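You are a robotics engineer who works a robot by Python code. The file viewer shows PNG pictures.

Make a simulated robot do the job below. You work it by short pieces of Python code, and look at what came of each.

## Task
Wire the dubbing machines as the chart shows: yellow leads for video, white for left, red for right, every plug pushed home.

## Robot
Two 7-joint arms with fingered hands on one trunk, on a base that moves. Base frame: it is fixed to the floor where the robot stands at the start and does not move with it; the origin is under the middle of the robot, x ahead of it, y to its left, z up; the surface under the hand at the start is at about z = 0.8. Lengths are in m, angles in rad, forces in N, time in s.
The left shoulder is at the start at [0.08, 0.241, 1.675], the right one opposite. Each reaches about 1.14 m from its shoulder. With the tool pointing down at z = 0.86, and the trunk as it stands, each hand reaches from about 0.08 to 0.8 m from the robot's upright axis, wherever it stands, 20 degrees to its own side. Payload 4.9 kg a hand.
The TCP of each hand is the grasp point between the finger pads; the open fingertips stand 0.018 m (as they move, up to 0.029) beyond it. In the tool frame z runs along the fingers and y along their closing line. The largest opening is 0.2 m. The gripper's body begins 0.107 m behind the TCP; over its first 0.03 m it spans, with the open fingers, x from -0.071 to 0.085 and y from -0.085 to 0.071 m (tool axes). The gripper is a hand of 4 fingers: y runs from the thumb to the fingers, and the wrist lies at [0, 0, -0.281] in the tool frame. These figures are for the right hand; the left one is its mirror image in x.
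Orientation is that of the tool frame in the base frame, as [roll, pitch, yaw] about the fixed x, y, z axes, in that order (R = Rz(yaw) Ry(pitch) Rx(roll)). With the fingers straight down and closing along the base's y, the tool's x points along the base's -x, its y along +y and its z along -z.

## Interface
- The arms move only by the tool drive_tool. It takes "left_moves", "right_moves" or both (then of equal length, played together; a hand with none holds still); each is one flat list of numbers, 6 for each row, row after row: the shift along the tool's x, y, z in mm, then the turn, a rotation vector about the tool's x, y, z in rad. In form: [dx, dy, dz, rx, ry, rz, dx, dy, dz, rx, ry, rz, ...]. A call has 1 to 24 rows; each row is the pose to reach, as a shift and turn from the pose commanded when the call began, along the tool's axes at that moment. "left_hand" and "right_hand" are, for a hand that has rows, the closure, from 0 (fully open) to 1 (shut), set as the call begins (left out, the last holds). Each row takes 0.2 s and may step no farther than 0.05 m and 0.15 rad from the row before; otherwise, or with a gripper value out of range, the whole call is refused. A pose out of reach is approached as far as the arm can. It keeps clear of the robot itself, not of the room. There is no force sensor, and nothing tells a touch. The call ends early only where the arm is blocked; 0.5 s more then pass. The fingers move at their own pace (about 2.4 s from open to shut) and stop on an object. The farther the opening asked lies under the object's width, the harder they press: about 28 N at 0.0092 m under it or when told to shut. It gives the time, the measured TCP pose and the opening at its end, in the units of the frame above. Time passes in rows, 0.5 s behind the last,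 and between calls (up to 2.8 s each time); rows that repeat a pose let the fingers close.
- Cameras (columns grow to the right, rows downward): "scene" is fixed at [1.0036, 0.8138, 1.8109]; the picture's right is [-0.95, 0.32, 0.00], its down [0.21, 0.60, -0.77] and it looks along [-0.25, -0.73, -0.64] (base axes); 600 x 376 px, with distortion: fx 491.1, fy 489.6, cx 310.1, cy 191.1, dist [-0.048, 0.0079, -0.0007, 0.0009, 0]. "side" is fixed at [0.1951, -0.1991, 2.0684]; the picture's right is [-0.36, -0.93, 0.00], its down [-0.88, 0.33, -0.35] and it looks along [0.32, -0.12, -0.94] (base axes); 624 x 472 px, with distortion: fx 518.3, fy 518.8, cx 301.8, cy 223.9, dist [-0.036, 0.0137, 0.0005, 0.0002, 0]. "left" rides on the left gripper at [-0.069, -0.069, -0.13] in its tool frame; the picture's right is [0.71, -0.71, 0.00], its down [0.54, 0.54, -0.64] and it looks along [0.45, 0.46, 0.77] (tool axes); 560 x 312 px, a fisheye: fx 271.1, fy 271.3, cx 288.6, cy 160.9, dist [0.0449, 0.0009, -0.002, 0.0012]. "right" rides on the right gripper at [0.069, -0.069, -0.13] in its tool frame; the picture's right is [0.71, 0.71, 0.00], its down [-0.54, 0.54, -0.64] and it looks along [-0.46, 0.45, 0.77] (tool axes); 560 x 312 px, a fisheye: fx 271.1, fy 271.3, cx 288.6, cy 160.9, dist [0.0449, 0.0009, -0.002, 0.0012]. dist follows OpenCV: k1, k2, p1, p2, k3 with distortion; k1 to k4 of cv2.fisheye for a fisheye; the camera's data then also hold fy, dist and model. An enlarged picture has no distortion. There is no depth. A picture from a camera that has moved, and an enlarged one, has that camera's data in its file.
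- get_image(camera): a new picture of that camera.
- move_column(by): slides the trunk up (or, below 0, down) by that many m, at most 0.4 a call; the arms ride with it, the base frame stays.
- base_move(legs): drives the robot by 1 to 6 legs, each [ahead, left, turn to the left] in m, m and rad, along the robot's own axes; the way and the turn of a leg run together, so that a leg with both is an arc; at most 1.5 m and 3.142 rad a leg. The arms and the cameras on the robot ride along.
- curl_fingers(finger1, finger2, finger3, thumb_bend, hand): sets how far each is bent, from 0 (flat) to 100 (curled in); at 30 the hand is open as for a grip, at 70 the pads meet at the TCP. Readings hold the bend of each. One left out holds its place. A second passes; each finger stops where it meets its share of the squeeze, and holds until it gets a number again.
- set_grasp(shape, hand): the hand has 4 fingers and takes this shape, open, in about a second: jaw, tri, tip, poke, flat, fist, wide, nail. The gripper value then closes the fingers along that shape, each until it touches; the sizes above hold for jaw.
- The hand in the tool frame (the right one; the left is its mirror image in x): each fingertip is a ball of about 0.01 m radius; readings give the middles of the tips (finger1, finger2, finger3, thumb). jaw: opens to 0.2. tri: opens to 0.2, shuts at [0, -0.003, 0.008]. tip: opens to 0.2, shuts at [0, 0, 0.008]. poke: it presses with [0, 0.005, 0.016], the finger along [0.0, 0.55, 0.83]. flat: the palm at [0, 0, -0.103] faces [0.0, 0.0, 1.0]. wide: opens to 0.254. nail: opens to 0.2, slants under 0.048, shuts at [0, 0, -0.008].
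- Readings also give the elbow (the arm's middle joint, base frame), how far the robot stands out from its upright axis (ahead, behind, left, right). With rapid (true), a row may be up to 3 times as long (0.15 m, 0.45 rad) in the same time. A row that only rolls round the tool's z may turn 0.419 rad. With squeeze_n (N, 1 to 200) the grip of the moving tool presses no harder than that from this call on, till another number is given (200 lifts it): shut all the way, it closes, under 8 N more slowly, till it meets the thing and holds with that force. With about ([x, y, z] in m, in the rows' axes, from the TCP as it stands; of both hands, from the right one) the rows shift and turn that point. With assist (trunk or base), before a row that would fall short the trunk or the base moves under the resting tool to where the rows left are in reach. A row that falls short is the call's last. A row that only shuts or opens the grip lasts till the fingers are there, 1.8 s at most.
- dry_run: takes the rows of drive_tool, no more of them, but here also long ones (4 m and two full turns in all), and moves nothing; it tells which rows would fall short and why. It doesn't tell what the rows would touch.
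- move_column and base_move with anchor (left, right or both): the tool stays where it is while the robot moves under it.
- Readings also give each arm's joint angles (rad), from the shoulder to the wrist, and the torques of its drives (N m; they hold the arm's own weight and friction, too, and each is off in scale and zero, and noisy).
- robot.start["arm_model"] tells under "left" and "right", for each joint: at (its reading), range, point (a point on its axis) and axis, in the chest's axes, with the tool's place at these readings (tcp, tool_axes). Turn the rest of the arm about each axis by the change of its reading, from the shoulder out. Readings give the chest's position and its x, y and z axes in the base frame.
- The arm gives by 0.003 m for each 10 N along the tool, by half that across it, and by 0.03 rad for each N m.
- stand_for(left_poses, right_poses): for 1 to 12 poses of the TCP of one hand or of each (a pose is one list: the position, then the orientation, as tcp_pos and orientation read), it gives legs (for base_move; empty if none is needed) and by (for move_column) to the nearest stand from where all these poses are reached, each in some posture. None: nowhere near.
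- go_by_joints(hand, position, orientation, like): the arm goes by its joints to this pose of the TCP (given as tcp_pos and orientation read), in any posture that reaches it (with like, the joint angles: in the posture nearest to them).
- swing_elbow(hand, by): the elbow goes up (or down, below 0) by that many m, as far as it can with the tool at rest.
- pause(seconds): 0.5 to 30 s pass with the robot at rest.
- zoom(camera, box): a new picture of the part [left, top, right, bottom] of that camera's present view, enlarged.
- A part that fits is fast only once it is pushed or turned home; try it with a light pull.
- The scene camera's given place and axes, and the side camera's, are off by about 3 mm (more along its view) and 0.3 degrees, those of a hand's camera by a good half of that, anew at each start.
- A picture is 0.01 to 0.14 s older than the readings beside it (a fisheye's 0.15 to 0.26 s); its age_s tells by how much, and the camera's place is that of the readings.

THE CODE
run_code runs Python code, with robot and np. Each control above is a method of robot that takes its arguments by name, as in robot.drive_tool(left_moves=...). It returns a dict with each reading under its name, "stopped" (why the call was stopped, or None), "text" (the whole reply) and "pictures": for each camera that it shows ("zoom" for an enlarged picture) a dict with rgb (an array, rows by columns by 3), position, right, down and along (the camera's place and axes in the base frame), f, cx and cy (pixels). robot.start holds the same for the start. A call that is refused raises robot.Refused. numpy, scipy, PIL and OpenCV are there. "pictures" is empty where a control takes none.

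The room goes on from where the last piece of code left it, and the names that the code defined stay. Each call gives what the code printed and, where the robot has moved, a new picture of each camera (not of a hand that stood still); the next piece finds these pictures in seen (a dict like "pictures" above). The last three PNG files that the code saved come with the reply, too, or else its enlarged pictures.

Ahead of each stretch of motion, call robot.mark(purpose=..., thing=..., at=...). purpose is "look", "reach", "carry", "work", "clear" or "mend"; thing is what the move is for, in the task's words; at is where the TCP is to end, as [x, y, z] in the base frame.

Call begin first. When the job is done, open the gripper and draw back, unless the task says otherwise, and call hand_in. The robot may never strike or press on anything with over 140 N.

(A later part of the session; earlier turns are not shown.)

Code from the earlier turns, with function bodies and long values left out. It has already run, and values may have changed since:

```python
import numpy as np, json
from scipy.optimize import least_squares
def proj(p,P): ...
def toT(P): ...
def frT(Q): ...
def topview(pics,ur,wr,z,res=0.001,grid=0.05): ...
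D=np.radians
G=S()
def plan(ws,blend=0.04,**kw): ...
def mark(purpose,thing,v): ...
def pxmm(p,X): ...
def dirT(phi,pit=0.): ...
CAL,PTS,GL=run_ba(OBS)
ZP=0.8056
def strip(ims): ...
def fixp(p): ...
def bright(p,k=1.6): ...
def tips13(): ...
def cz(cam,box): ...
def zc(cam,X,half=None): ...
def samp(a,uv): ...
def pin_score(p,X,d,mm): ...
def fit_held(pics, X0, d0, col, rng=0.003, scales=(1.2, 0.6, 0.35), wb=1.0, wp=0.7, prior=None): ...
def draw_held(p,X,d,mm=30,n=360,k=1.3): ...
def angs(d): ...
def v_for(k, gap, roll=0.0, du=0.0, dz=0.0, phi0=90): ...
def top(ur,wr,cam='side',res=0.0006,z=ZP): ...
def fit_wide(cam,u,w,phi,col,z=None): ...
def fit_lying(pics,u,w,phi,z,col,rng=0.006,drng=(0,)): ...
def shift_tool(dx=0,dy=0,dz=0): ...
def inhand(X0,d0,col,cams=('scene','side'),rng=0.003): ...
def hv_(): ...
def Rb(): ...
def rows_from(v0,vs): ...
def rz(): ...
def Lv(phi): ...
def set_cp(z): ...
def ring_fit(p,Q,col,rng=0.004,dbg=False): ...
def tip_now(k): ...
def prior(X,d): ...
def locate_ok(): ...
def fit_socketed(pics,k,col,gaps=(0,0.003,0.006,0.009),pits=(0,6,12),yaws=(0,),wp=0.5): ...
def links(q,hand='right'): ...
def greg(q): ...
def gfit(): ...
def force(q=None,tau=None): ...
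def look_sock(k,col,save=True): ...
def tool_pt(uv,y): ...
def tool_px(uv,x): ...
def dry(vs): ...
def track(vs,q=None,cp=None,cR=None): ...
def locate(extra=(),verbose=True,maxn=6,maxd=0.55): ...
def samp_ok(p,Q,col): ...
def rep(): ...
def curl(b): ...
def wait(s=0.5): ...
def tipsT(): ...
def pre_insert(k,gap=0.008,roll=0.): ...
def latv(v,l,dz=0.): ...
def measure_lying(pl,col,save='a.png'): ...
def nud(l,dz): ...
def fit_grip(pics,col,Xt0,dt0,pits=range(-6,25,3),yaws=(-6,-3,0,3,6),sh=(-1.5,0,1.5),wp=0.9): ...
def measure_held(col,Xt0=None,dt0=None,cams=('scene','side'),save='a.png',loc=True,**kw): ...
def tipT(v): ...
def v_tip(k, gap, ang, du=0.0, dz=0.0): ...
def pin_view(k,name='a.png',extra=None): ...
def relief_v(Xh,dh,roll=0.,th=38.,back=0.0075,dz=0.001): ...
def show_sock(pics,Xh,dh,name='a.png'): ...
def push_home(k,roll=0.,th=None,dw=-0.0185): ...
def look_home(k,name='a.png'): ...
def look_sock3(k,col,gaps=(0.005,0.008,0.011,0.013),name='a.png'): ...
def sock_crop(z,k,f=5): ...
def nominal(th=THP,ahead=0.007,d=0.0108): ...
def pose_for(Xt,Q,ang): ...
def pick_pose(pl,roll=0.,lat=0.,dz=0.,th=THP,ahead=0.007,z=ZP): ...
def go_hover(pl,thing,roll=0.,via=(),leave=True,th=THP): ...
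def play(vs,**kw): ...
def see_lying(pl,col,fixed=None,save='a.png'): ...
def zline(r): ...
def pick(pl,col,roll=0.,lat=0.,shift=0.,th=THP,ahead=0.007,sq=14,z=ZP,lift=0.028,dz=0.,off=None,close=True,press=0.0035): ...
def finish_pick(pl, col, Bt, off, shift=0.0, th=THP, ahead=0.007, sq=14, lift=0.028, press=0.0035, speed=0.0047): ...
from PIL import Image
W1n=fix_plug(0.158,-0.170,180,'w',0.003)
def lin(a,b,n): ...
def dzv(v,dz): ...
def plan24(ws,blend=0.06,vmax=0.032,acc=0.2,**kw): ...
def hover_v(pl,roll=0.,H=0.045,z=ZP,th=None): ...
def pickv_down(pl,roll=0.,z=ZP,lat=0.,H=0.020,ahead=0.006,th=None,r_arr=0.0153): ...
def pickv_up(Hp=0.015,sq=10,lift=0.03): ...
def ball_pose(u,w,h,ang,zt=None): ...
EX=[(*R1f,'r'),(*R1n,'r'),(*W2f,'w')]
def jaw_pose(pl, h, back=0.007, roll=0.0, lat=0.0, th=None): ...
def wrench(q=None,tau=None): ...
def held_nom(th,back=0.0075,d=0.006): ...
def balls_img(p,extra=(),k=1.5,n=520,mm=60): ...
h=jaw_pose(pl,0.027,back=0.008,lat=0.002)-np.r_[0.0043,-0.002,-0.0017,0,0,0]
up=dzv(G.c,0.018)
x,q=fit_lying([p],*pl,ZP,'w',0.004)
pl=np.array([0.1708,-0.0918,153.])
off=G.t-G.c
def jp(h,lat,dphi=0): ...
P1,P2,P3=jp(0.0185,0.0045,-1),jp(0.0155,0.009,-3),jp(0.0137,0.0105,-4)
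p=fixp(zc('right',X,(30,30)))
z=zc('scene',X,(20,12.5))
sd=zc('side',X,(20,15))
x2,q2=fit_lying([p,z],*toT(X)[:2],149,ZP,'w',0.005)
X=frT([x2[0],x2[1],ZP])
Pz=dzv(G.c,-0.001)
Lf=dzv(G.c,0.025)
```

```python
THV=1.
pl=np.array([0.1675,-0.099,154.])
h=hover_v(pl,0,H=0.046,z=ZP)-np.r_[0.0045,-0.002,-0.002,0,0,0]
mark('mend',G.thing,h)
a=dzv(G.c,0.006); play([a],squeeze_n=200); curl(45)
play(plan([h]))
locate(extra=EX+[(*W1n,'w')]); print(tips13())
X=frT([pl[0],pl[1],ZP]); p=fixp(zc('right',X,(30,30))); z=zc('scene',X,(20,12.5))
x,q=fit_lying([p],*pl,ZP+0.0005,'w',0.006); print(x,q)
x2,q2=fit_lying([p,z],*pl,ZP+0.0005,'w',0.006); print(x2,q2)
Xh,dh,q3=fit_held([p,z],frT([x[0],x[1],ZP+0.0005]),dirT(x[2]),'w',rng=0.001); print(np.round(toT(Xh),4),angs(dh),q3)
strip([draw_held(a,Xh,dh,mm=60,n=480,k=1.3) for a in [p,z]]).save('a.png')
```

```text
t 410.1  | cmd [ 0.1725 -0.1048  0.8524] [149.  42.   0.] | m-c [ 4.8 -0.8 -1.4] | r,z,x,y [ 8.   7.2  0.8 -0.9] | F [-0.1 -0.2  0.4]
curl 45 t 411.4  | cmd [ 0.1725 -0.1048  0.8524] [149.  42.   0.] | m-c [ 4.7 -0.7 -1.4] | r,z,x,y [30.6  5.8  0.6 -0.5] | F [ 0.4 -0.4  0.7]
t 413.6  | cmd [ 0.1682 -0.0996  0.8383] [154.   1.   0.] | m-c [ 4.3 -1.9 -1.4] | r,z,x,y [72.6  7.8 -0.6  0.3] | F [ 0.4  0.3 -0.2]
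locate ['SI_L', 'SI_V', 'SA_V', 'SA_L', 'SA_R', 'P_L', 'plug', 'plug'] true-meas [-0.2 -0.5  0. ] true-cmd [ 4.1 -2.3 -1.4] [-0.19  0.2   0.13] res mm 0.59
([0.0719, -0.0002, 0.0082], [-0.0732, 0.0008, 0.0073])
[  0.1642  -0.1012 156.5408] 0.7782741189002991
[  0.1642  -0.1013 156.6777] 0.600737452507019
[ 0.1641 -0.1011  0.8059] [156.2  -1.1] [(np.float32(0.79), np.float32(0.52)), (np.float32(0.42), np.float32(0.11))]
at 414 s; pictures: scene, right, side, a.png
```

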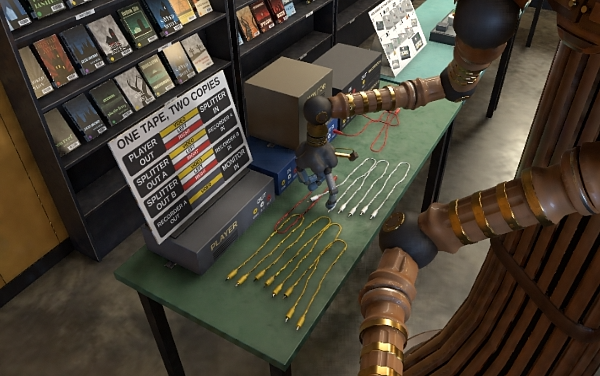

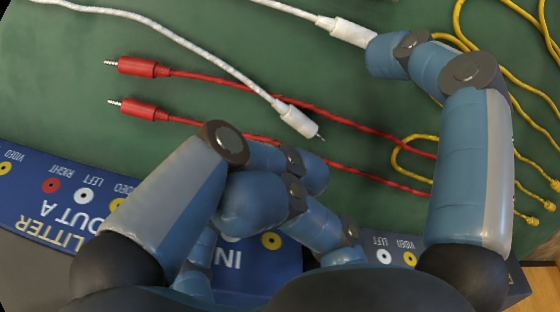

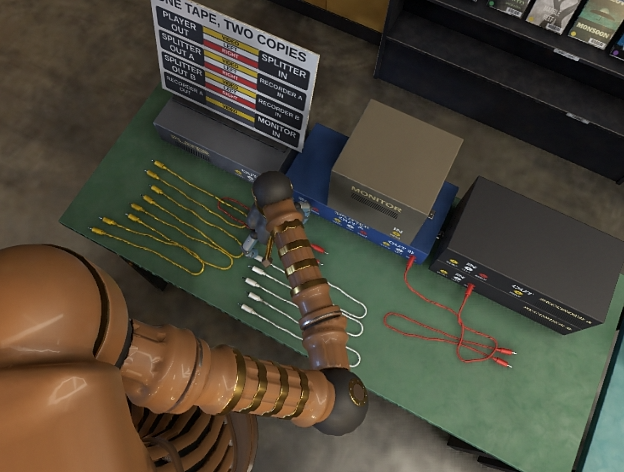

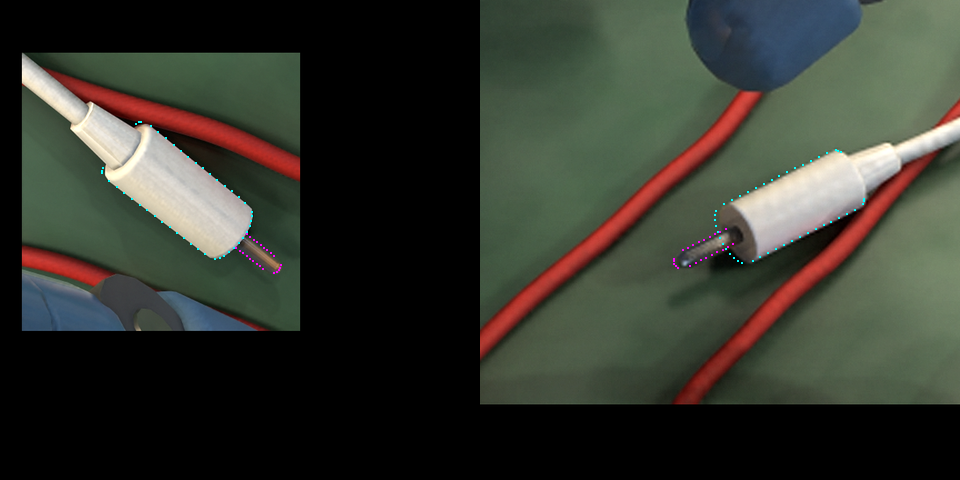

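```python
def pickv_down(pl,roll=0.,z=ZP,lat=0.,hb=0.0173,ahead=0.006,th=None,r_arr=0.0148):
    th=THV if th is None else th
    off=G.t-G.c; off[3:]=0; G.offp=off.copy()
    at=lambda H_: pick_pose(pl,roll,lat,dz=H_-0.0168,th=th,ahead=ahead,z=z)-off
    G.at=at; mark('reach',G.thing,at(hb))
    play([at(0.043)],squeeze_n=7.9); curl(100)
    r=rz()[0]; n=int(np.clip(round(((r-0.029)/0.0155-0.5)/0.2),1,9))
    play(lin(G.c,at(0.034),n))
    r,z_,_=rz(); zl=-0.0089+np.clip(z_-zline(r),-0.0032,0.001)*0.9; H=hb+zl+0.0093
    n=int(np.clip(round(((r-r_arr)/0.00485-0.25)/0.2),2,20))
    play(lin(G.c,at(H),n)+[at(H)]*2,squeeze_n=1); print(tips13(),'zl',zl)
pl=np.array([0.1645,-0.1012,156.4])
pickv_down(pl,roll=2.5,z=ZP+0.0003)
locate(extra=EX+[(*W1n,'w')]); print([np.round(t*1000,1) for t in tipsT()])
X=frT([pl[0],pl[1],ZP+0.0003])
strip([draw_held(a,X,dirT(pl[2]),mm=55,n=450,k=1.4) for a in [fixp(zc('right',X,(35,35))),zc('scene',X,(20,12.5))]]).save('a.png')
```

```text
t 414.2  | cmd [ 0.1657 -0.1011  0.835 ] [156.4   1.    2.5] | m-c [ 3.6  0.6 -2.2] | r,z,x,y [72.6  7.8 -0.6  0.3] | F [ 0.2 -0.3  1.3]
curl 100 t 415.5  | cmd [ 0.1657 -0.1011  0.835 ] [156.4   1.    2.5] | m-c [ 3.6  0.1 -2. ] | r,z,x,y [56.6  7.7 -0.3  0. ] | F [ 0.2  0.  -0.2]
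t 417.2  | cmd [ 0.1657 -0.1011  0.826 ] [156.4   1.    2.5] | m-c [ 4.2 -2.4 -3. ] | r,z,x,y [30.3  0.   0.   0.2] | F [0.2 0.2 1.4]
t 421.1  | cmd [ 0.1657 -0.1011  0.8087] [156.4   1.    2.5] | m-c [ 4.9 -1.9 -2.1] | r,z,x,y [13.2 -8.7 -0.8 -0. ] | F [ 0.1  0.  -0.1]
([0.0123, 0.0005, -0.0086], [-0.014, -0.0006, -0.0088]) zl -0.009908
locate ['SI_V', 'SA_V', 'SA_L', 'SA_R', 'plug'] true-meas [-0.4 -0.4 -0.1] true-cmd [ 4.5 -2.3 -2.1] [0.19 0.11 0.  ] res mm 0.17
[array([ 165.2, -114.2,   16.1]), array([176.6, -90.5,  15.1])]
at 421 s; pictures: scene, right, side, a.png
```

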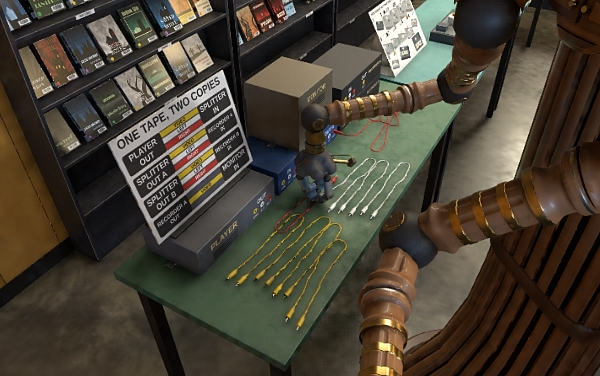

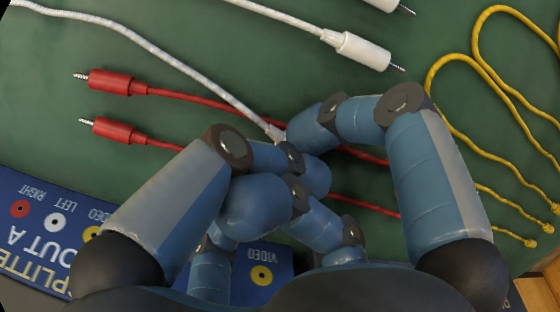

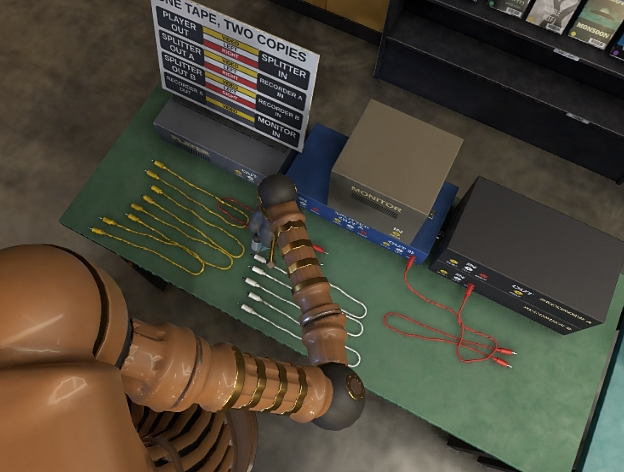

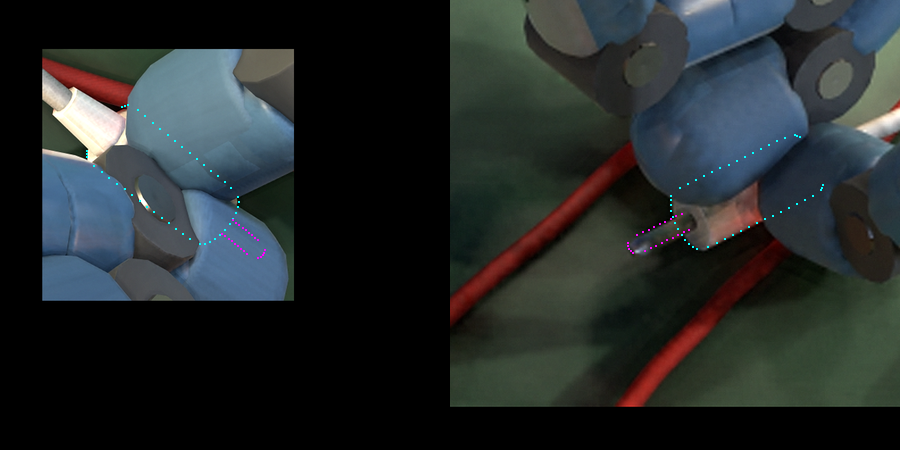

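```python
def pickv_up(press=0.002,sq=7.9,lift=0.03):
    P_=dzv(G.c,-press); play([P_,P_],squeeze_n=sq); print(tips13()); curl(100); print(tips13())
    Lf=dzv(P_,lift); mark('carry',G.thing,Lf)
    play([P_+(Lf-P_)*x for x in (0.1,0.3,0.55,0.8,1)]); print(tips13())
pickv_up(0.0022)
_=measure_held('w',*held_nom(1,0.0065,0.008),cams=('scene',),pits=(-6,-3,0,3,6),yaws=(-3,0,3),sh=(-1.5,0,1.5))
```

```text
t 422.0  | cmd [ 0.1657 -0.1011  0.8065] [156.4   1.    2.5] | m-c [ 3.9 -1.2 -1.8] | r,z,x,y [13.6 -8.8 -0.4 -0.7] | F [ 0.5  0.3 -1.3]
([0.0132, -0.0008, -0.0089], [-0.014, -0.0006, -0.0088])
curl 100 t 422.9  | cmd [ 0.1657 -0.1011  0.8065] [156.4   1.    2.5] | m-c [ 4.5 -1.9 -0.7] | r,z,x,y [11.9 -8.2  0.2 -0.6] | F [ 0.3  0.5 -2.9]
([0.0121, -0.0009, -0.0076], [-0.0117, -0.0003, -0.0088])
t 424.4  | cmd [ 0.1657 -0.1011  0.8365] [156.4   1.    2.5] | m-c [ 4.  -1.3 -2.7] | r,z,x,y [12.2 -7.4 -0.1 -0.9] | F [ 0.2 -0.3  1.2]
([0.0121, -0.0009, -0.0076], [-0.0122, -0.0009, -0.0073])
locate ['SI_V', 'SA_V', 'SA_L', 'SA_R', 'P_L', 'P_V'] true-meas [ 0.7 -1.3  0.3] true-cmd [ 4.7 -2.6 -2.3] [ 0.18  0.08 -0.01] res mm 0.32
plug [ 0.1644 -0.1007  0.8316] [157.7   7. ] tool [-0.5  6.7  2.6] [ 0.025  0.995 -0.101] ahead of balls 5.6 below 10.7 [(0.13, -0.13), (0.04, 0.43)] [(np.float64(-0.284), [0.4, -2.0, -0.4, 6.8, 1.4]), (np.float64(-0.283), [0.4, -2.1, -0.5, 7.2, 1.8]), (np.float64(-0.282), [0.4, -2.1, -0.5, 7.3, 1.8])]
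at 424 s; pictures: scene, right, side, a.png
```

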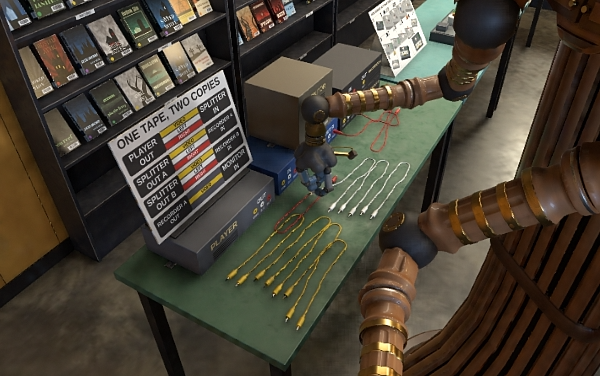

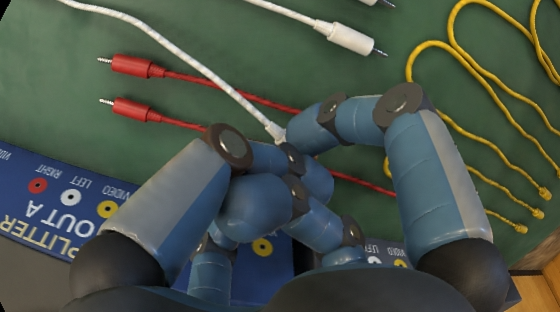

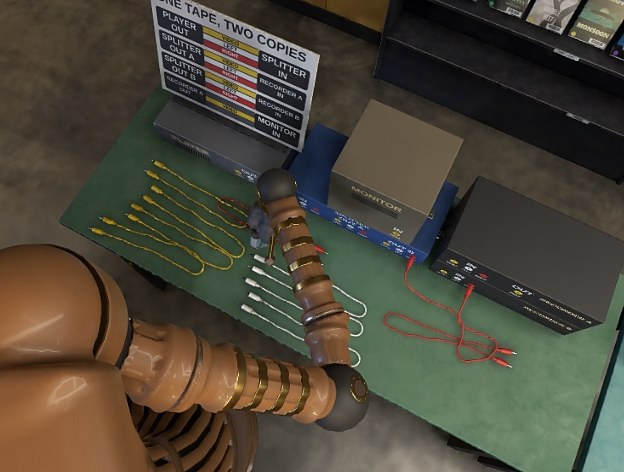

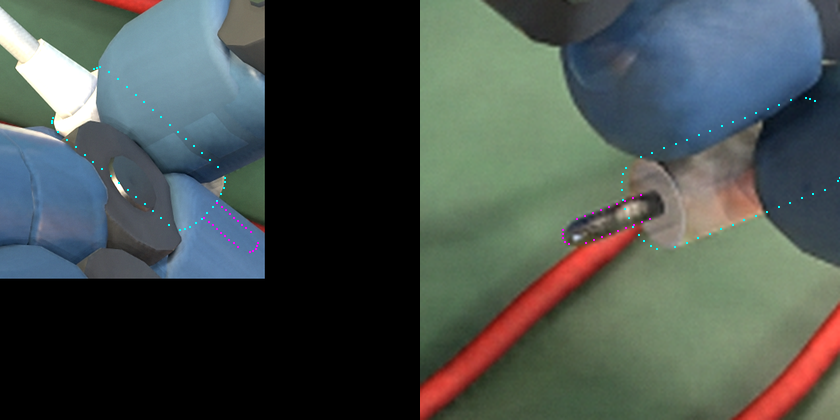

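```python
print(np.round(G.Xt*1000,1),np.round(G.dt,3))
a=np.array([0.175,-0.105,0.875,140,5,1]); b=np.array([0.26,-0.105,0.895,105,14,0])
vs=plan([a,b],blend=0.06,vmax=0.03,acc=0.2); print(len(vs))
mark('carry',G.thing,b); play(vs); print(tips13())
_=measure_held('w',cams=('scene',),pits=(-6,-3,0,3,6,12),yaws=(-6,-3,0,3,6),sh=(-1.5,0,1.5))
```

```text
[-0.5  6.7  2.6] [ 0.025  0.995 -0.101]
12
t 427.2  | cmd [ 0.26  -0.105  0.895] [105.  14.   0.] | m-c [ 5.2 -1.9 -2.5] | r,z,x,y [10.1 -8.   0.2  0.2] | F [ 0.4  0.2 -1. ]
([0.0103, -0.0002, -0.0092], [-0.0099, 0.0005, -0.0068])
locate ['SI_R', 'P_R', 'P_L', 'P_V'] true-meas [-0.8  0.1  0.5] true-cmd [ 4.4 -1.8 -2. ] [ 0.29 -0.07  0.12] res mm 0.05
plug [ 0.2629 -0.1006  0.8942] [109.4  40. ] tool [-0.1  6.5  0.4] [ 0.057  0.896 -0.44 ] ahead of balls 2.1 below 10.4 [(0.0, 0.01), (0.01, 0.11)] [(np.float64(-0.047), [0.0, 2.3, -0.3, 20.3, 3.3]), (np.float64(-0.016), [-0.4, 0.0, -0.0, 6.4, -0.1]), (np.float64(-0.006), [1.7, 0.3, -0.0, -1.1, -1.0])]
at 427 s; pictures: scene, right, side, a.png
```

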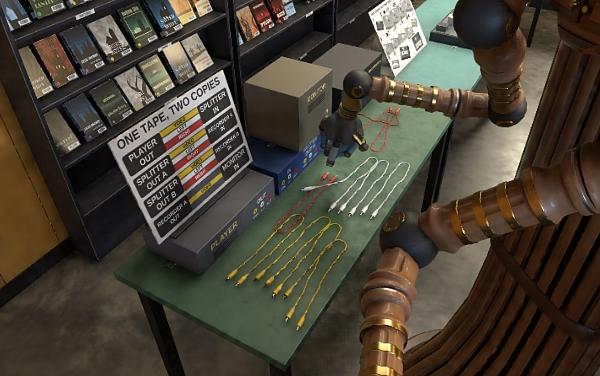

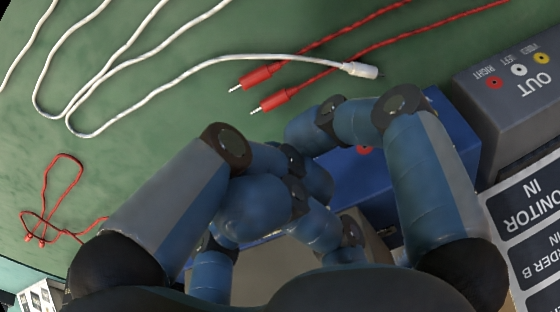

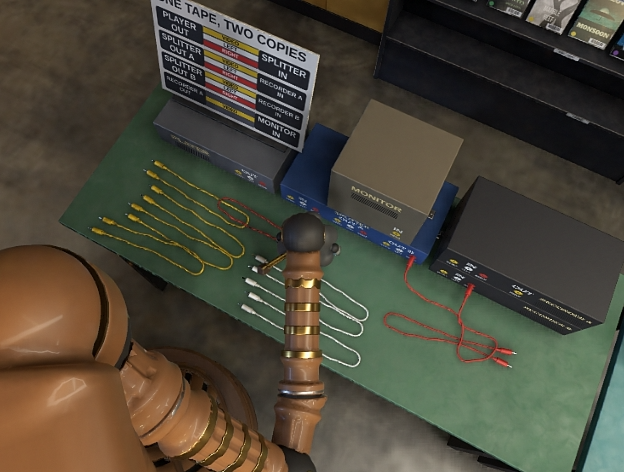

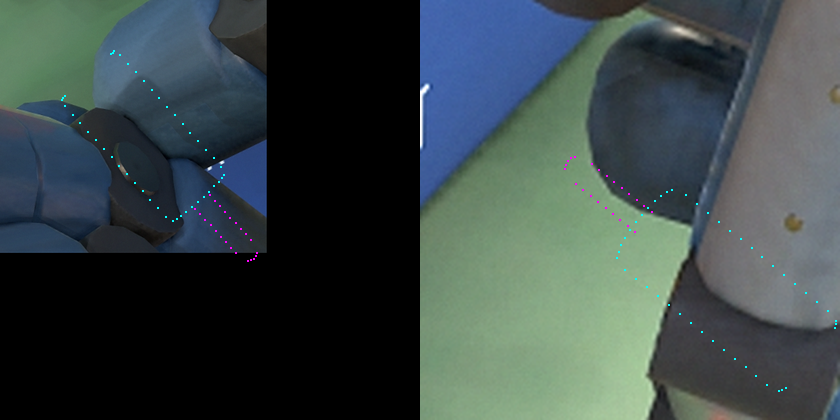

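```python
pl=np.array([0.19,-0.066,150.])
X=frT([pl[0],pl[1],ZP]); z=zc('scene',X,(25,15.7)); p=fixp(zc('right',X,(35,35)))
x,q=fit_lying([z],*pl,ZP,'w',0.02,drng=(-15,0,15)); print(x,q)
X=frT([x[0],x[1],ZP]); z=zc('scene',X,(25,15.7)); p=fixp(zc('right',X,(35,35)))
x,q=fit_lying([p,z],*x,ZP,'w',0.004); print(x,q); W1f=x
topview([fixp(cz('right',[200,0,440,130]))],(0.12,0.34),(-0.15,-0.02),ZP-0.002,res=0.00025).save('a.png')
# the relief of a lying plug, seen from above by the side camera
X=frT([0.192+0.015,-0.295,ZP]); s=zc('side',X,(12,9.1)); topview([s],(0.172,0.228),(-0.309,-0.281),ZP,res=0.00007,grid=0.005).save('b.png')
```

```text
[  0.1965  -0.0607 137.4499] 0.37766847014427185
[  0.196   -0.0609 136.3137] 0.41753411293029785
at 427 s; pictures: a.png, b.png
```

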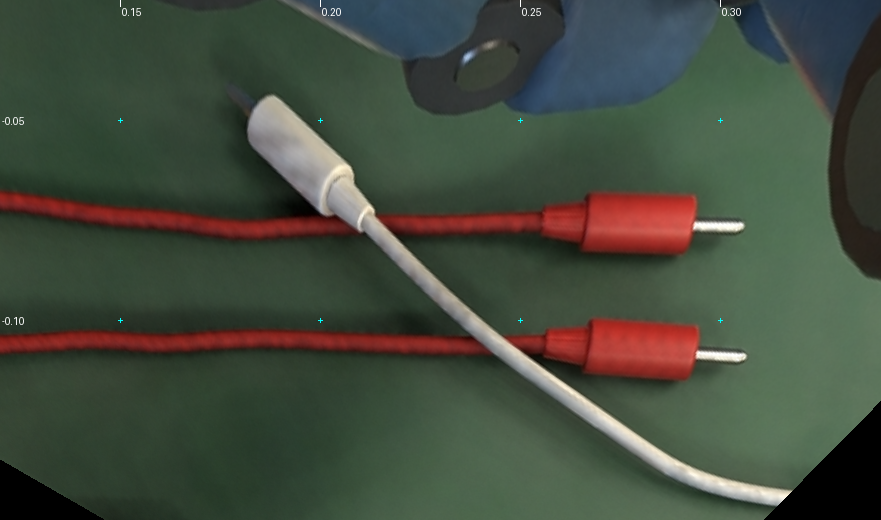

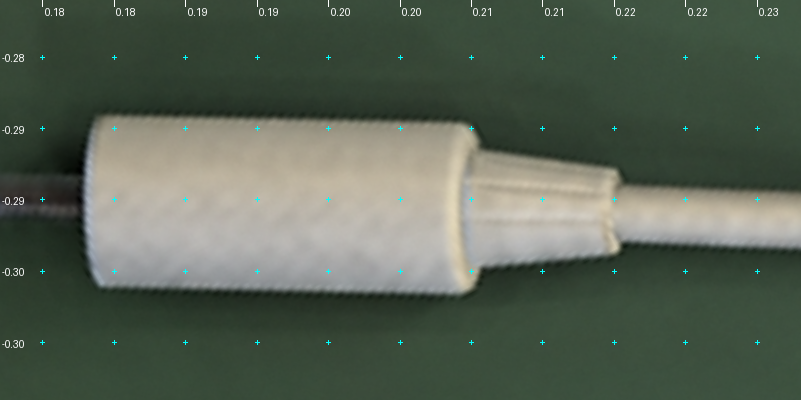

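```python
THV=2.; AH=0.021
def hover_v(pl,roll=0.,H=0.045,z=ZP,th=None,ahead=None,lat=0.):
    return pick_pose(pl,roll,lat,dz=H-0.0168,th=THV if th is None else th,ahead=AH if ahead is None else ahead,z=z)
pl=W1f.copy()
h=hover_v(pl,0,H=0.047,lat=0.008)-np.r_[0.0045,-0.002,-0.002,0,0,0]
mark('mend',G.thing,h)
a=G.c+(h-G.c)*0.15; play([a],squeeze_n=200); curl(45)
play(plan([h]))
locate(extra=EX); print(tips13())
X=frT([pl[0],pl[1],ZP]); p=fixp(zc('right',X,(30,30))); z=zc('scene',X,(20,12.5))
x,q=fit_lying([p],*pl,ZP+0.0008,'w',0.005); print(x,q)
Xh,dh,q3=fit_held([p,z],frT([x[0],x[1],ZP+0.0008]),dirT(x[2],-3),'w',rng=0.001); print(np.round(toT(Xh),4),angs(dh),q3)
strip([draw_held(a,Xh,dh,mm=60,n=480,k=1.3) for a in [p,z]]).save('a.png')
```

```text
t 427.9  | cmd [ 0.2511 -0.1011  0.8866] [109.7  12.2   0. ] | m-c [ 5.2 -0.6 -3. ] | r,z,x,y [10.1 -8.   0.2  0.2] | F [ 0.2  0.2 -0.2]
curl 45 t 429.2  | cmd [ 0.2511 -0.1011  0.8866] [109.7  12.2   0. ] | m-c [ 5.3 -1.1 -2.6] | r,z,x,y [50.2  9.   1.8  0.2] | F [ 0.3 -0.1 -0.4]
t 431.0  | cmd [ 0.201  -0.079   0.8393] [136.3   2.    0. ] | m-c [ 4.6 -0.8 -1.7] | r,z,x,y [72.6  7.7 -0.1  0. ] | F [ 0.5  0.1 -0.4]
locate ['M_V', 'SB_V', 'SB_L', 'plug'] true-meas [-0.5 -1.6 -0.5] true-cmd [ 4.1 -2.4 -2.2] [ 0.06  0.04 -0.24] res mm 0.39
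([0.0724, -0.0001, 0.008], [-0.0727, 0.0002, 0.0074])
[  0.1961  -0.0623 135.4461] 0.4965171813964844
[ 0.1954 -0.0616  0.8066] [133.1  -4.8] [(np.float32(0.49), np.float32(0.29)), (np.float32(0.4), np.float32(0.39))]
at 431 s; pictures: scene, right, side, a.png
```

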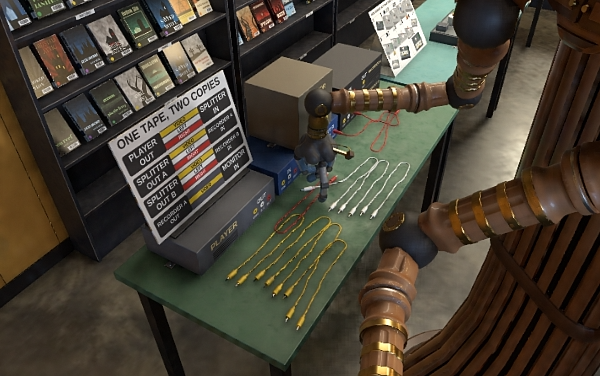

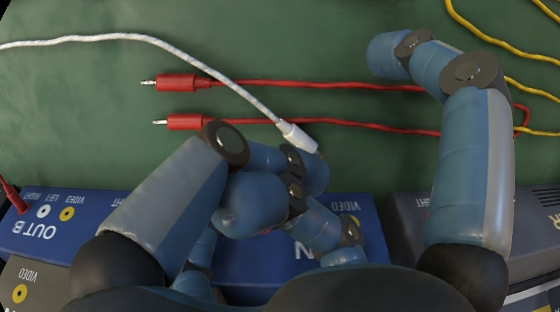

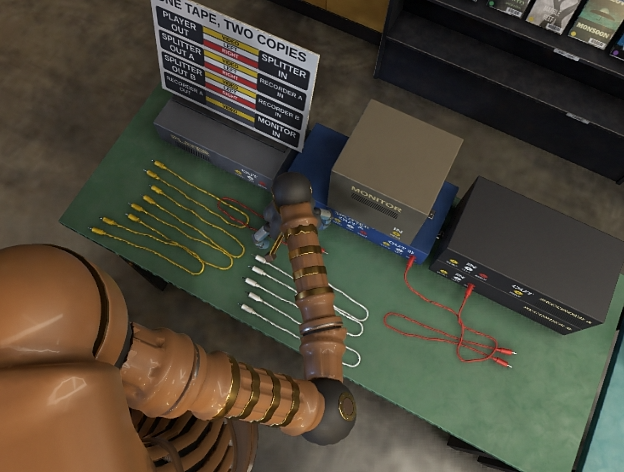

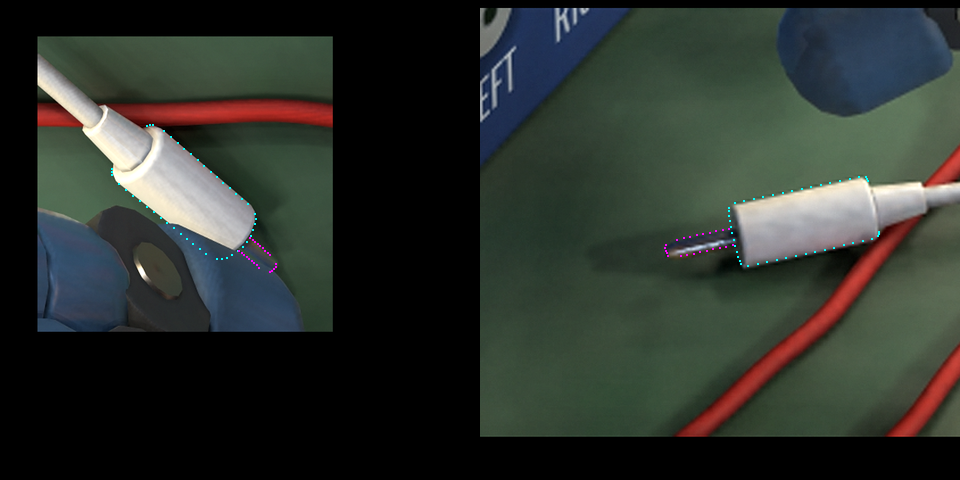

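```python
def pickv_down(pl,roll=0.,z=ZP,lat=0.,hb=0.0173,ahead=None,th=None,r_arr=0.0128,r_l=0.011,lat0=0.):
    th=THV if th is None else th; ahead=AH if ahead is None else ahead
    off=G.t-G.c; off[3:]=0; G.offp=off.copy()
    at=lambda H_,l=0.: pick_pose(pl,roll,lat+l,dz=H_-0.0168,th=th,ahead=ahead,z=z)-off
    G.at=at; mark('reach',G.thing,at(hb))
    play([at(0.043,lat0)],squeeze_n=7.9); curl(100)
    r=rz()[0]; n=int(np.clip(round(((r-0.026)/0.0155-0.5)/0.2),1,9))
    play(lin(G.c,at(0.032),n))
    r,z_,_=rz(); zl=zline(0.0124)-(0.0124-r_l)*0.6+np.clip(z_-zline(r),-0.0032,0.001)*0.6; H=hb+zl+0.0093
    n=int(np.clip(round(((r-r_arr)/0.0046-0.25)/0.2),2,20))
    play(lin(G.c,at(H),n)+[at(H)]*2,squeeze_n=1); print(tips13(),'zl',zl)
pl=np.array([0.1954,-0.0616,133.5])
pickv_down(pl,hb=0.0166,lat0=0.007)
locate(extra=EX); print([np.round(t*1000,1) for t in tipsT()])
X=frT([pl[0],pl[1],0.8066]); dh=dirT(133.1,-4.8); print('rear face in tool',np.round(G.tR.T@(X-dh*0.013-G.tP)*1000,1))
strip([draw_held(a,X,dh,mm=65,n=450,k=1.4) for a in [fixp(zc('right',X-dh*0.01,(40,40))),zc('scene',X,(20,12.5))]]).save('a.png')
```

```text
t 431.6  | cmd [ 0.2005 -0.079   0.8355] [133.5   2.    0. ] | m-c [ 4.2 -1.4 -1.7] | r,z,x,y [72.6  7.7 -0.1  0. ] | F [ 0.  -0.1  0.6]
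curl 100 t 432.8  | cmd [ 0.2005 -0.079   0.8355] [133.5   2.    0. ] | m-c [ 4.2 -1.2 -1.5] | r,z,x,y [56.6  6.7 -0.3  0. ] | F [ 0.3 -0.1  0.1]
t 434.7  | cmd [ 0.2055 -0.0742  0.8245] [133.5   2.    0. ] | m-c [ 2.9 -2.4 -1.5] | r,z,x,y [28.3 -2.2 -0.3  0.1] | F [-0.2 -0.1 -0.3]
t 438.7  | cmd [ 0.2055 -0.0742  0.8067] [133.5   2.    0. ] | m-c [ 4.5 -0.9 -2.7] | r,z,x,y [12.1 -9.4 -0.2  0.2] | F [0.1 0.2 0.5]
([0.0119, -0.0002, -0.0085], [-0.0123, 0.0005, -0.0104]) zl -0.011677142857142856
locate ['SI_R', 'SI_L', 'SI_V', 'P_L', 'SB_V', 'P_V', 'plug'] true-meas [-0.4 -1.   1.1] true-cmd [ 4.1 -1.9 -1.6] [ 0.24  0.07 -0.07] res mm 0.26
[array([201.4, -84.7,  14. ]), array([218.5, -67.5,  16. ])]
rear face in tool [ 0.4  7.5 -2.3]
at 439 s; pictures: scene, right, side, a.png
```

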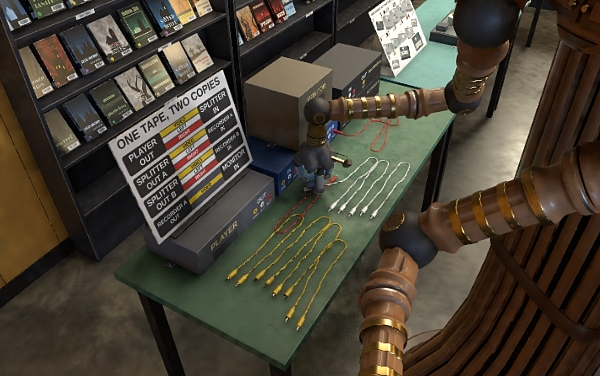

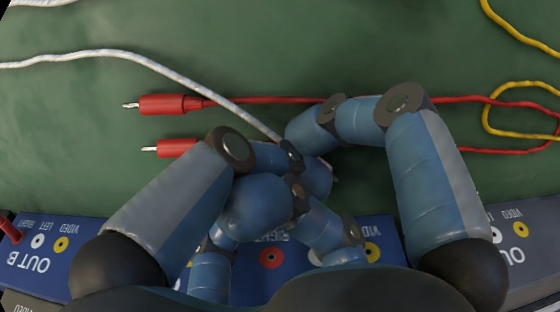

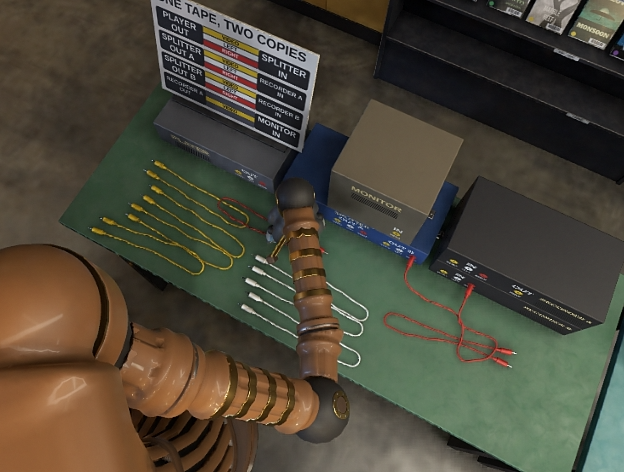

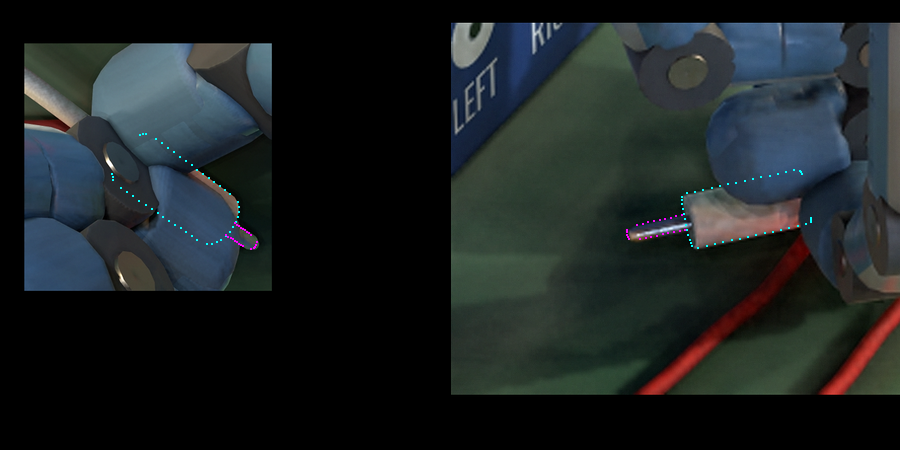

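```python
P_=dzv(G.c,-0.0004); play([P_],squeeze_n=5); curl(100); print(tips13())
Lf=dzv(P_,0.03); Lf[1]-=0.003; mark('carry',G.thing,Lf)
play([P_+(Lf-P_)*x for x in (0.1,0.3,0.55,0.8,1)]); print(tips13())
_=measure_held('w',*held_nom(4,0.021,0.008),cams=('scene',),pits=(-20,-14,-8,-4,0,4,8),yaws=(-3,0,3),sh=(-1.5,0,1.5))
```

```text
t 439.4  | cmd [ 0.2055 -0.0742  0.8063] [133.5   2.    0. ] | m-c [ 3.5 -2.7 -1.7] | r,z,x,y [ 10.8 -10.   -0.4  -0.7] | F [ 0.2 -0.1  0.7]
curl 100 t 440.7  | cmd [ 0.2055 -0.0742  0.8063] [133.5   2.    0. ] | m-c [ 5.6 -1.9 -1.4] | r,z,x,y [10.8 -9.8 -0.4  0.6] | F [0.2 0.  0.4]
([0.0104, -0.0005, -0.0096], [-0.0113, 0.0016, -0.01])
t 442.2  | cmd [ 0.2055 -0.0772  0.8363] [133.5   2.    0. ] | m-c [ 4.9 -1.5 -2.5] | r,z,x,y [  9.5 -10.1   0.5   0.5] | F [ 0.2 -0.4 -0.1]
([0.01, 0.0, -0.0103], [-0.009, 0.001, -0.0099])
locate ['SI_V', 'SB_V', 'P_V', 'SB_L'] true-meas [-0.9 -1.6  0.3] true-cmd [ 3.9 -3.2 -2.2] [ 0.21  0.04 -0.06] res mm 0.3
plug [ 0.194  -0.0654  0.8379] [134.2   1.5] tool [ 0.9 21.6 -3. ] [0.009 1.    0.01 ] ahead of balls 21.7 below 6.9 [(0.12, 0.27), (0.12, 0.33)] [(np.float64(-0.262), [1.1, 2.4, 0.4, 3.4, 0.5]), (np.float64(-0.261), [1.0, 2.3, 0.4, 4.4, 0.1]), (np.float64(-0.261), [1.0, 2.3, 0.4, 4.4, 0.2])]
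at 442 s; pictures: scene, right, side, a.png
```

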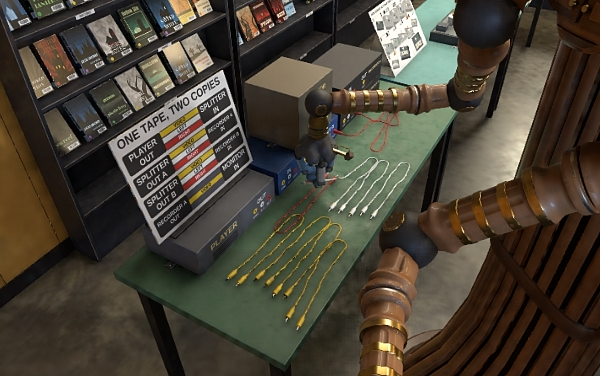

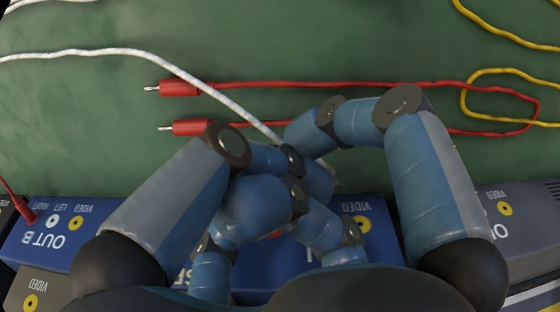

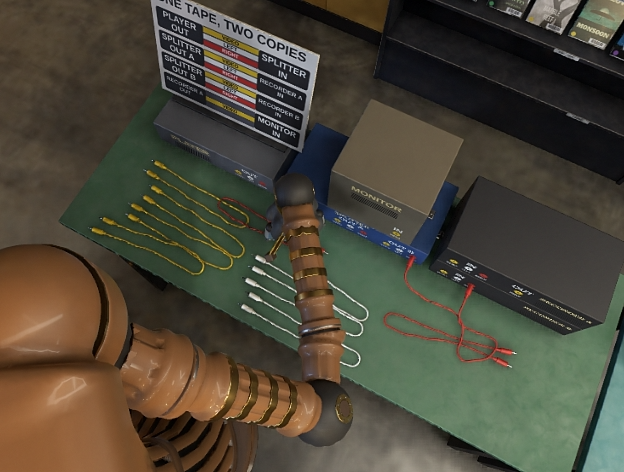

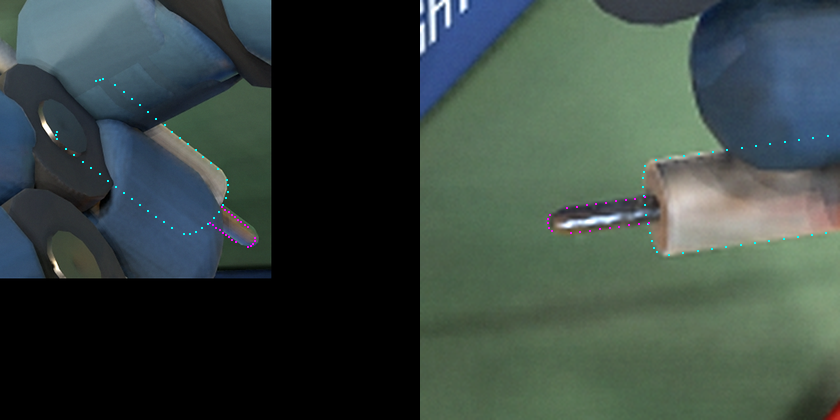

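```python
a=np.array([0.225,-0.10,0.87,120,6,0]); b=np.array([0.34,-0.11,0.885,97,12,0])
vs=plan([a,b],blend=0.06,vmax=0.03,acc=0.2); print(len(vs))
mark('carry',G.thing,b); play(vs); print(tips13())
_=measure_held('w',cams=('scene',),pits=(-12,-6,-3,0,3,6,12),yaws=(-6,-3,0,3,6),sh=(-1.5,0,1.5))
```

```text
10
t 444.7  | cmd [ 0.34  -0.11   0.885] [97. 12.  0.] | m-c [ 5.6 -0.9 -1.2] | r,z,x,y [  9.5 -10.1   0.5   0.5] | F [-0.1  0.  -0.3]
([0.01, 0.0, -0.0103], [-0.009, 0.001, -0.0099])
locate ['SA_L', 'SI_R', 'SA_R', 'SI_L', 'SI_V'] true-meas [-0.2 -0.2  0.4] true-cmd [ 5.3 -1.1 -0.8] [ 0.36 -0.14 -0.39] res mm 0.12
plug [ 0.3417 -0.0886  0.8923] [97.7 30.7] tool [ 0.7 24.  -3.2] [ 0.002  0.946 -0.324] ahead of balls 20.5 below 14.3 [(0.02, -0.0), (0.0, 0.14)] [(np.float64(-0.074), [2.4, 0.2, 0.2, 19.5, 0.1]), (np.float64(-0.074), [2.4, 0.2, 0.2, 20.0, 0.5]), (np.float64(-0.069), [2.8, -1.0, -0.1, 21.8, 0.3])]
at 445 s; pictures: scene, right, side, a.png
```

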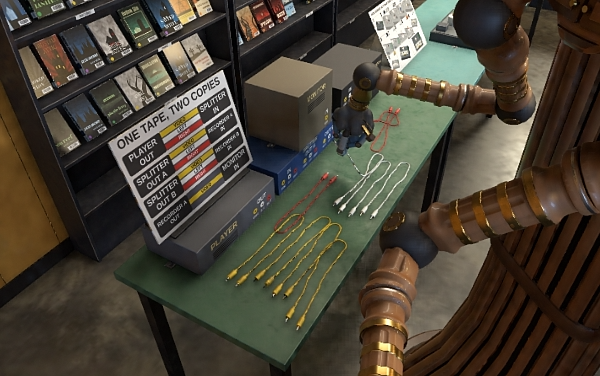

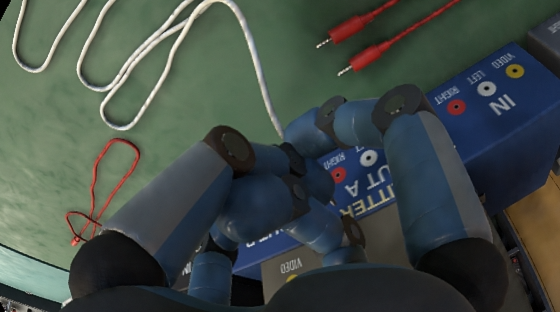

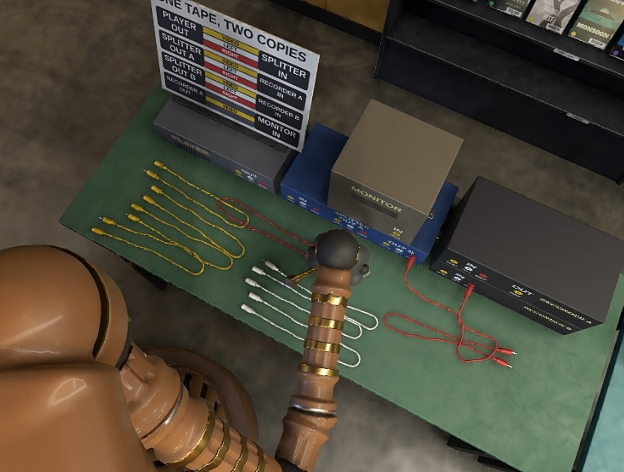

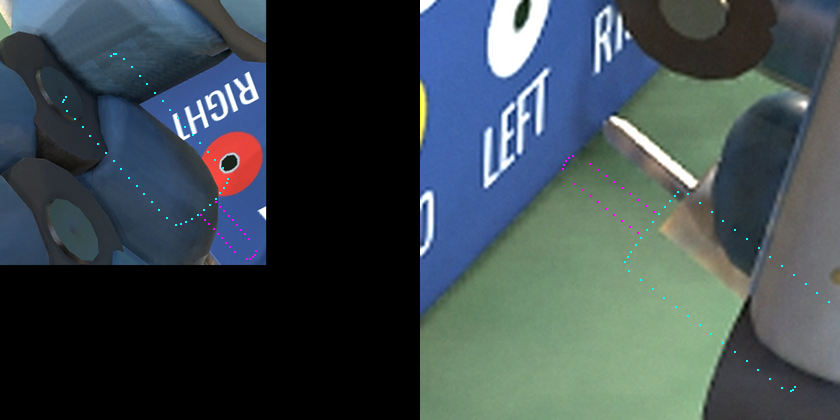

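```python
def piv_pose(x):
    # x: slide along the axis mm, pitch deg (nose up +), yaw deg (to the left +), dx mm, dz mm ; tool frame
    r,z,xm=rz(); p,y=D(x[1]),D(x[2]); dt=np.array([np.sin(y)*np.cos(p),np.cos(y)*np.cos(p),-np.sin(p)])
    return np.array([G.xm+x[3]*1e-3,0,G.zp+x[4]*1e-3])+dt*(0.0215+x[0]*1e-3),dt
def held_pics(half=(55,55)):
    Cc=G.tP+G.tR@np.array([0,0.028,-0.003])
    return [fixp(zc('right',Cc,half)),zc('scene',Cc,(22,13.8))]
G.xm=0.0005; G.zp=-0.003
pics=held_pics()
ims=[]
for p in pics:
    I=Image.fromarray(bright(p,1.6)['rgb']); I=I.resize((int(I.width*600/I.height),600),Image.LANCZOS); ims.append(I)
print([p['rgb'].shape for p in pics])
strip(ims).save('a.png')
```

```text
[(560, 560, 3), (377, 600, 3)]
at 445 s; pictures: a.png
```

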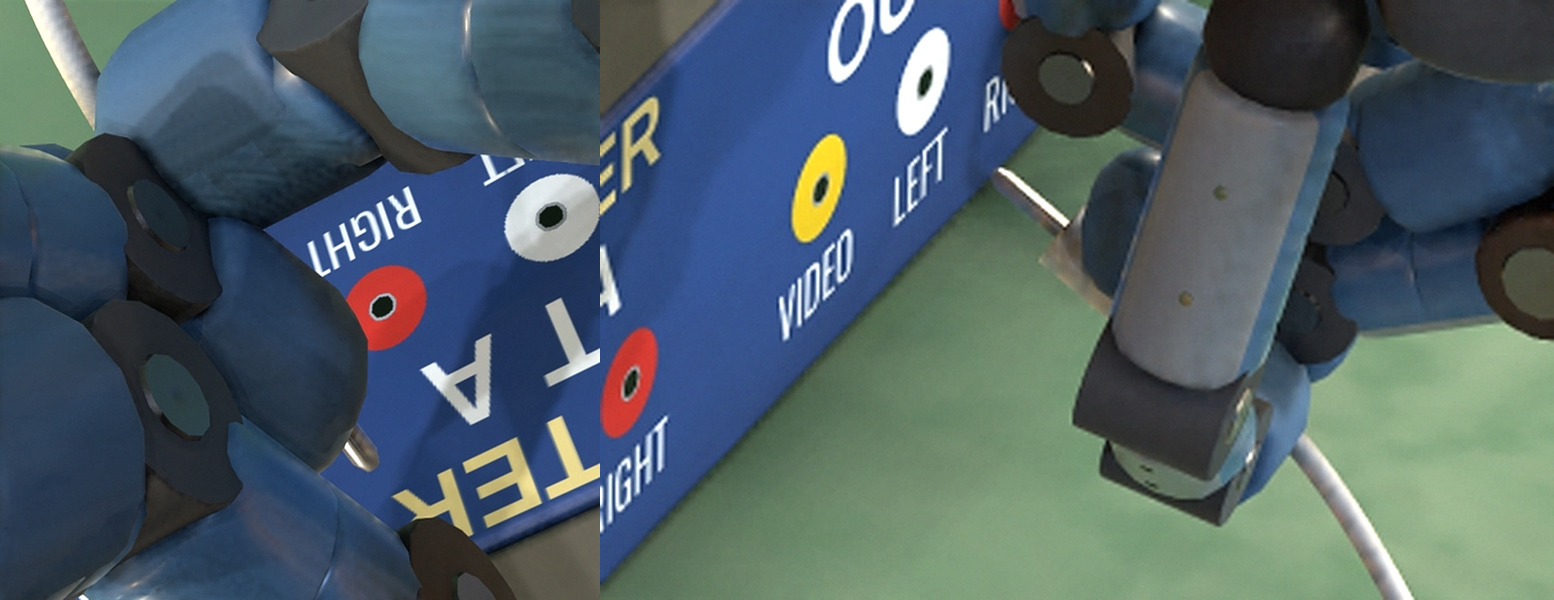

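```python
s0=560/600; s1=377/600
obs=[(pics[0],np.array([374,468])*s0),(pics[1],np.array([397,171])*s1)]
def tri2(obs):
    X0=G.tP.copy(); s=least_squares(lambda X:np.concatenate([(proj(p,X)[0]-uv)/pxmm(p,G.tP) for p,uv in obs]),X0,x_scale=0.001); return s.x,s.fun
X,rs=tri2(obs); t=G.tR.T@(X-G.tP); print(np.round(t*1000,1),np.round(rs,2))
v=t-np.array([G.xm,0,G.zp]); print('len',np.linalg.norm(v)*1000,'pitch',np.degrees(np.arcsin(-v[2]/np.linalg.norm(v))),'yaw',np.degrees(np.arctan2(v[0],v[1])))
x=np.array([np.linalg.norm(v)*1000-48,np.degrees(np.arcsin(-v[2]/np.linalg.norm(v))),np.degrees(np.arctan2(v[0],v[1])),0,0])
Xt,dt=piv_pose(x)
strip([draw_held(p,G.tP+G.tR@Xt,G.tR@dt,mm=50,n=480,k=1.6) for p in pics]).save('a.png')
```

```text
[ -3.7  46.1 -16.9] [ 0.01 -0.12 -0.01 -0.11]
len 48.33071843766984 pitch 16.74797455903952 yaw -5.180355142396584
at 445 s; pictures: a.png
```

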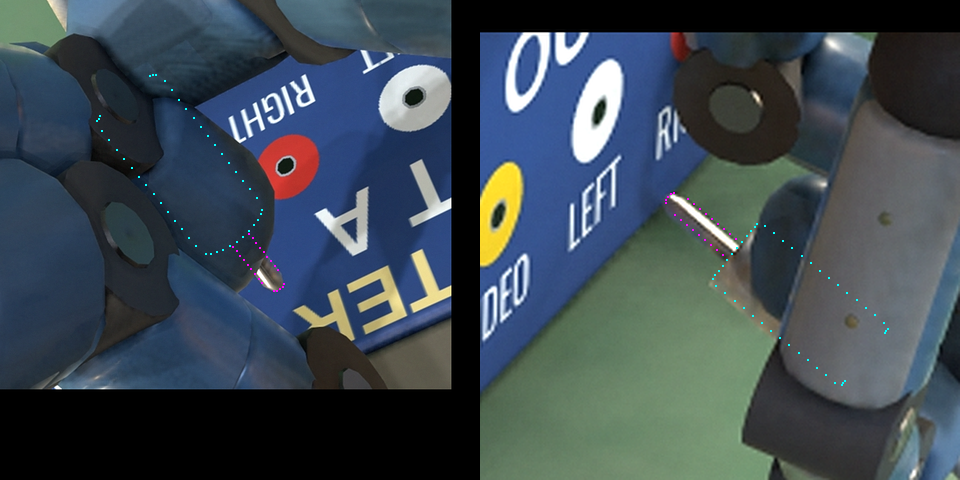

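```python
G.Xt,G.dt=Xt,dt; G.x=x
PIV=lambda: np.array([G.xm,0,G.zp])
k='RB_L'; S_=PTS[k]; OFFR=np.r_[0.005,-0.0014,-0.002,0,0,0]
pre=pose_for(PIV(),S_+[0,-0.060,0.0],[90,17,-22])-OFFR
c=np.array([0.52,-0.095,0.875,91,16,-12]); d=pre.copy(); d[:3]+=[-0.01,-0.012,0.014]
vs=plan24([c,d,pre],vmax=0.032)
if dry(vs):
    mark('carry',G.thing,pre); play(vs); print(tips13(),G.r['right_joint angles']); locate()
    pics=held_pics()
    strip([Image.fromarray(bright(p,1.7)['rgb']).resize((int(p['rgb'].shape[1]*560/p['rgb'].shape[0]),560),Image.LANCZOS) for p in pics]).save('a.png')
```

```text
every row is in reach
t 448.2  | cmd [ 0.6112 -0.0533  0.8351] [ 90.  17. -22.] | m-c [ 4.6 -0.8 -1.9] | r,z,x,y [  9.5 -10.1   0.5   0.5] | F [ 0.3 -0.9  1.5]
([0.01, 0.0, -0.0103], [-0.009, 0.001, -0.0099]) [-0.464, -0.864, 1.307, 1.684, 0.433, -1.152, 0.049]
locate ['RB_V', 'RB_L', 'RO_V'] true-meas [ 0.4  0.4 -1.1] true-cmd [ 5.1 -0.4 -3. ] [0.1  0.23 0.1 ] res mm 0.13
at 448 s; pictures: scene, right, side, a.png
```

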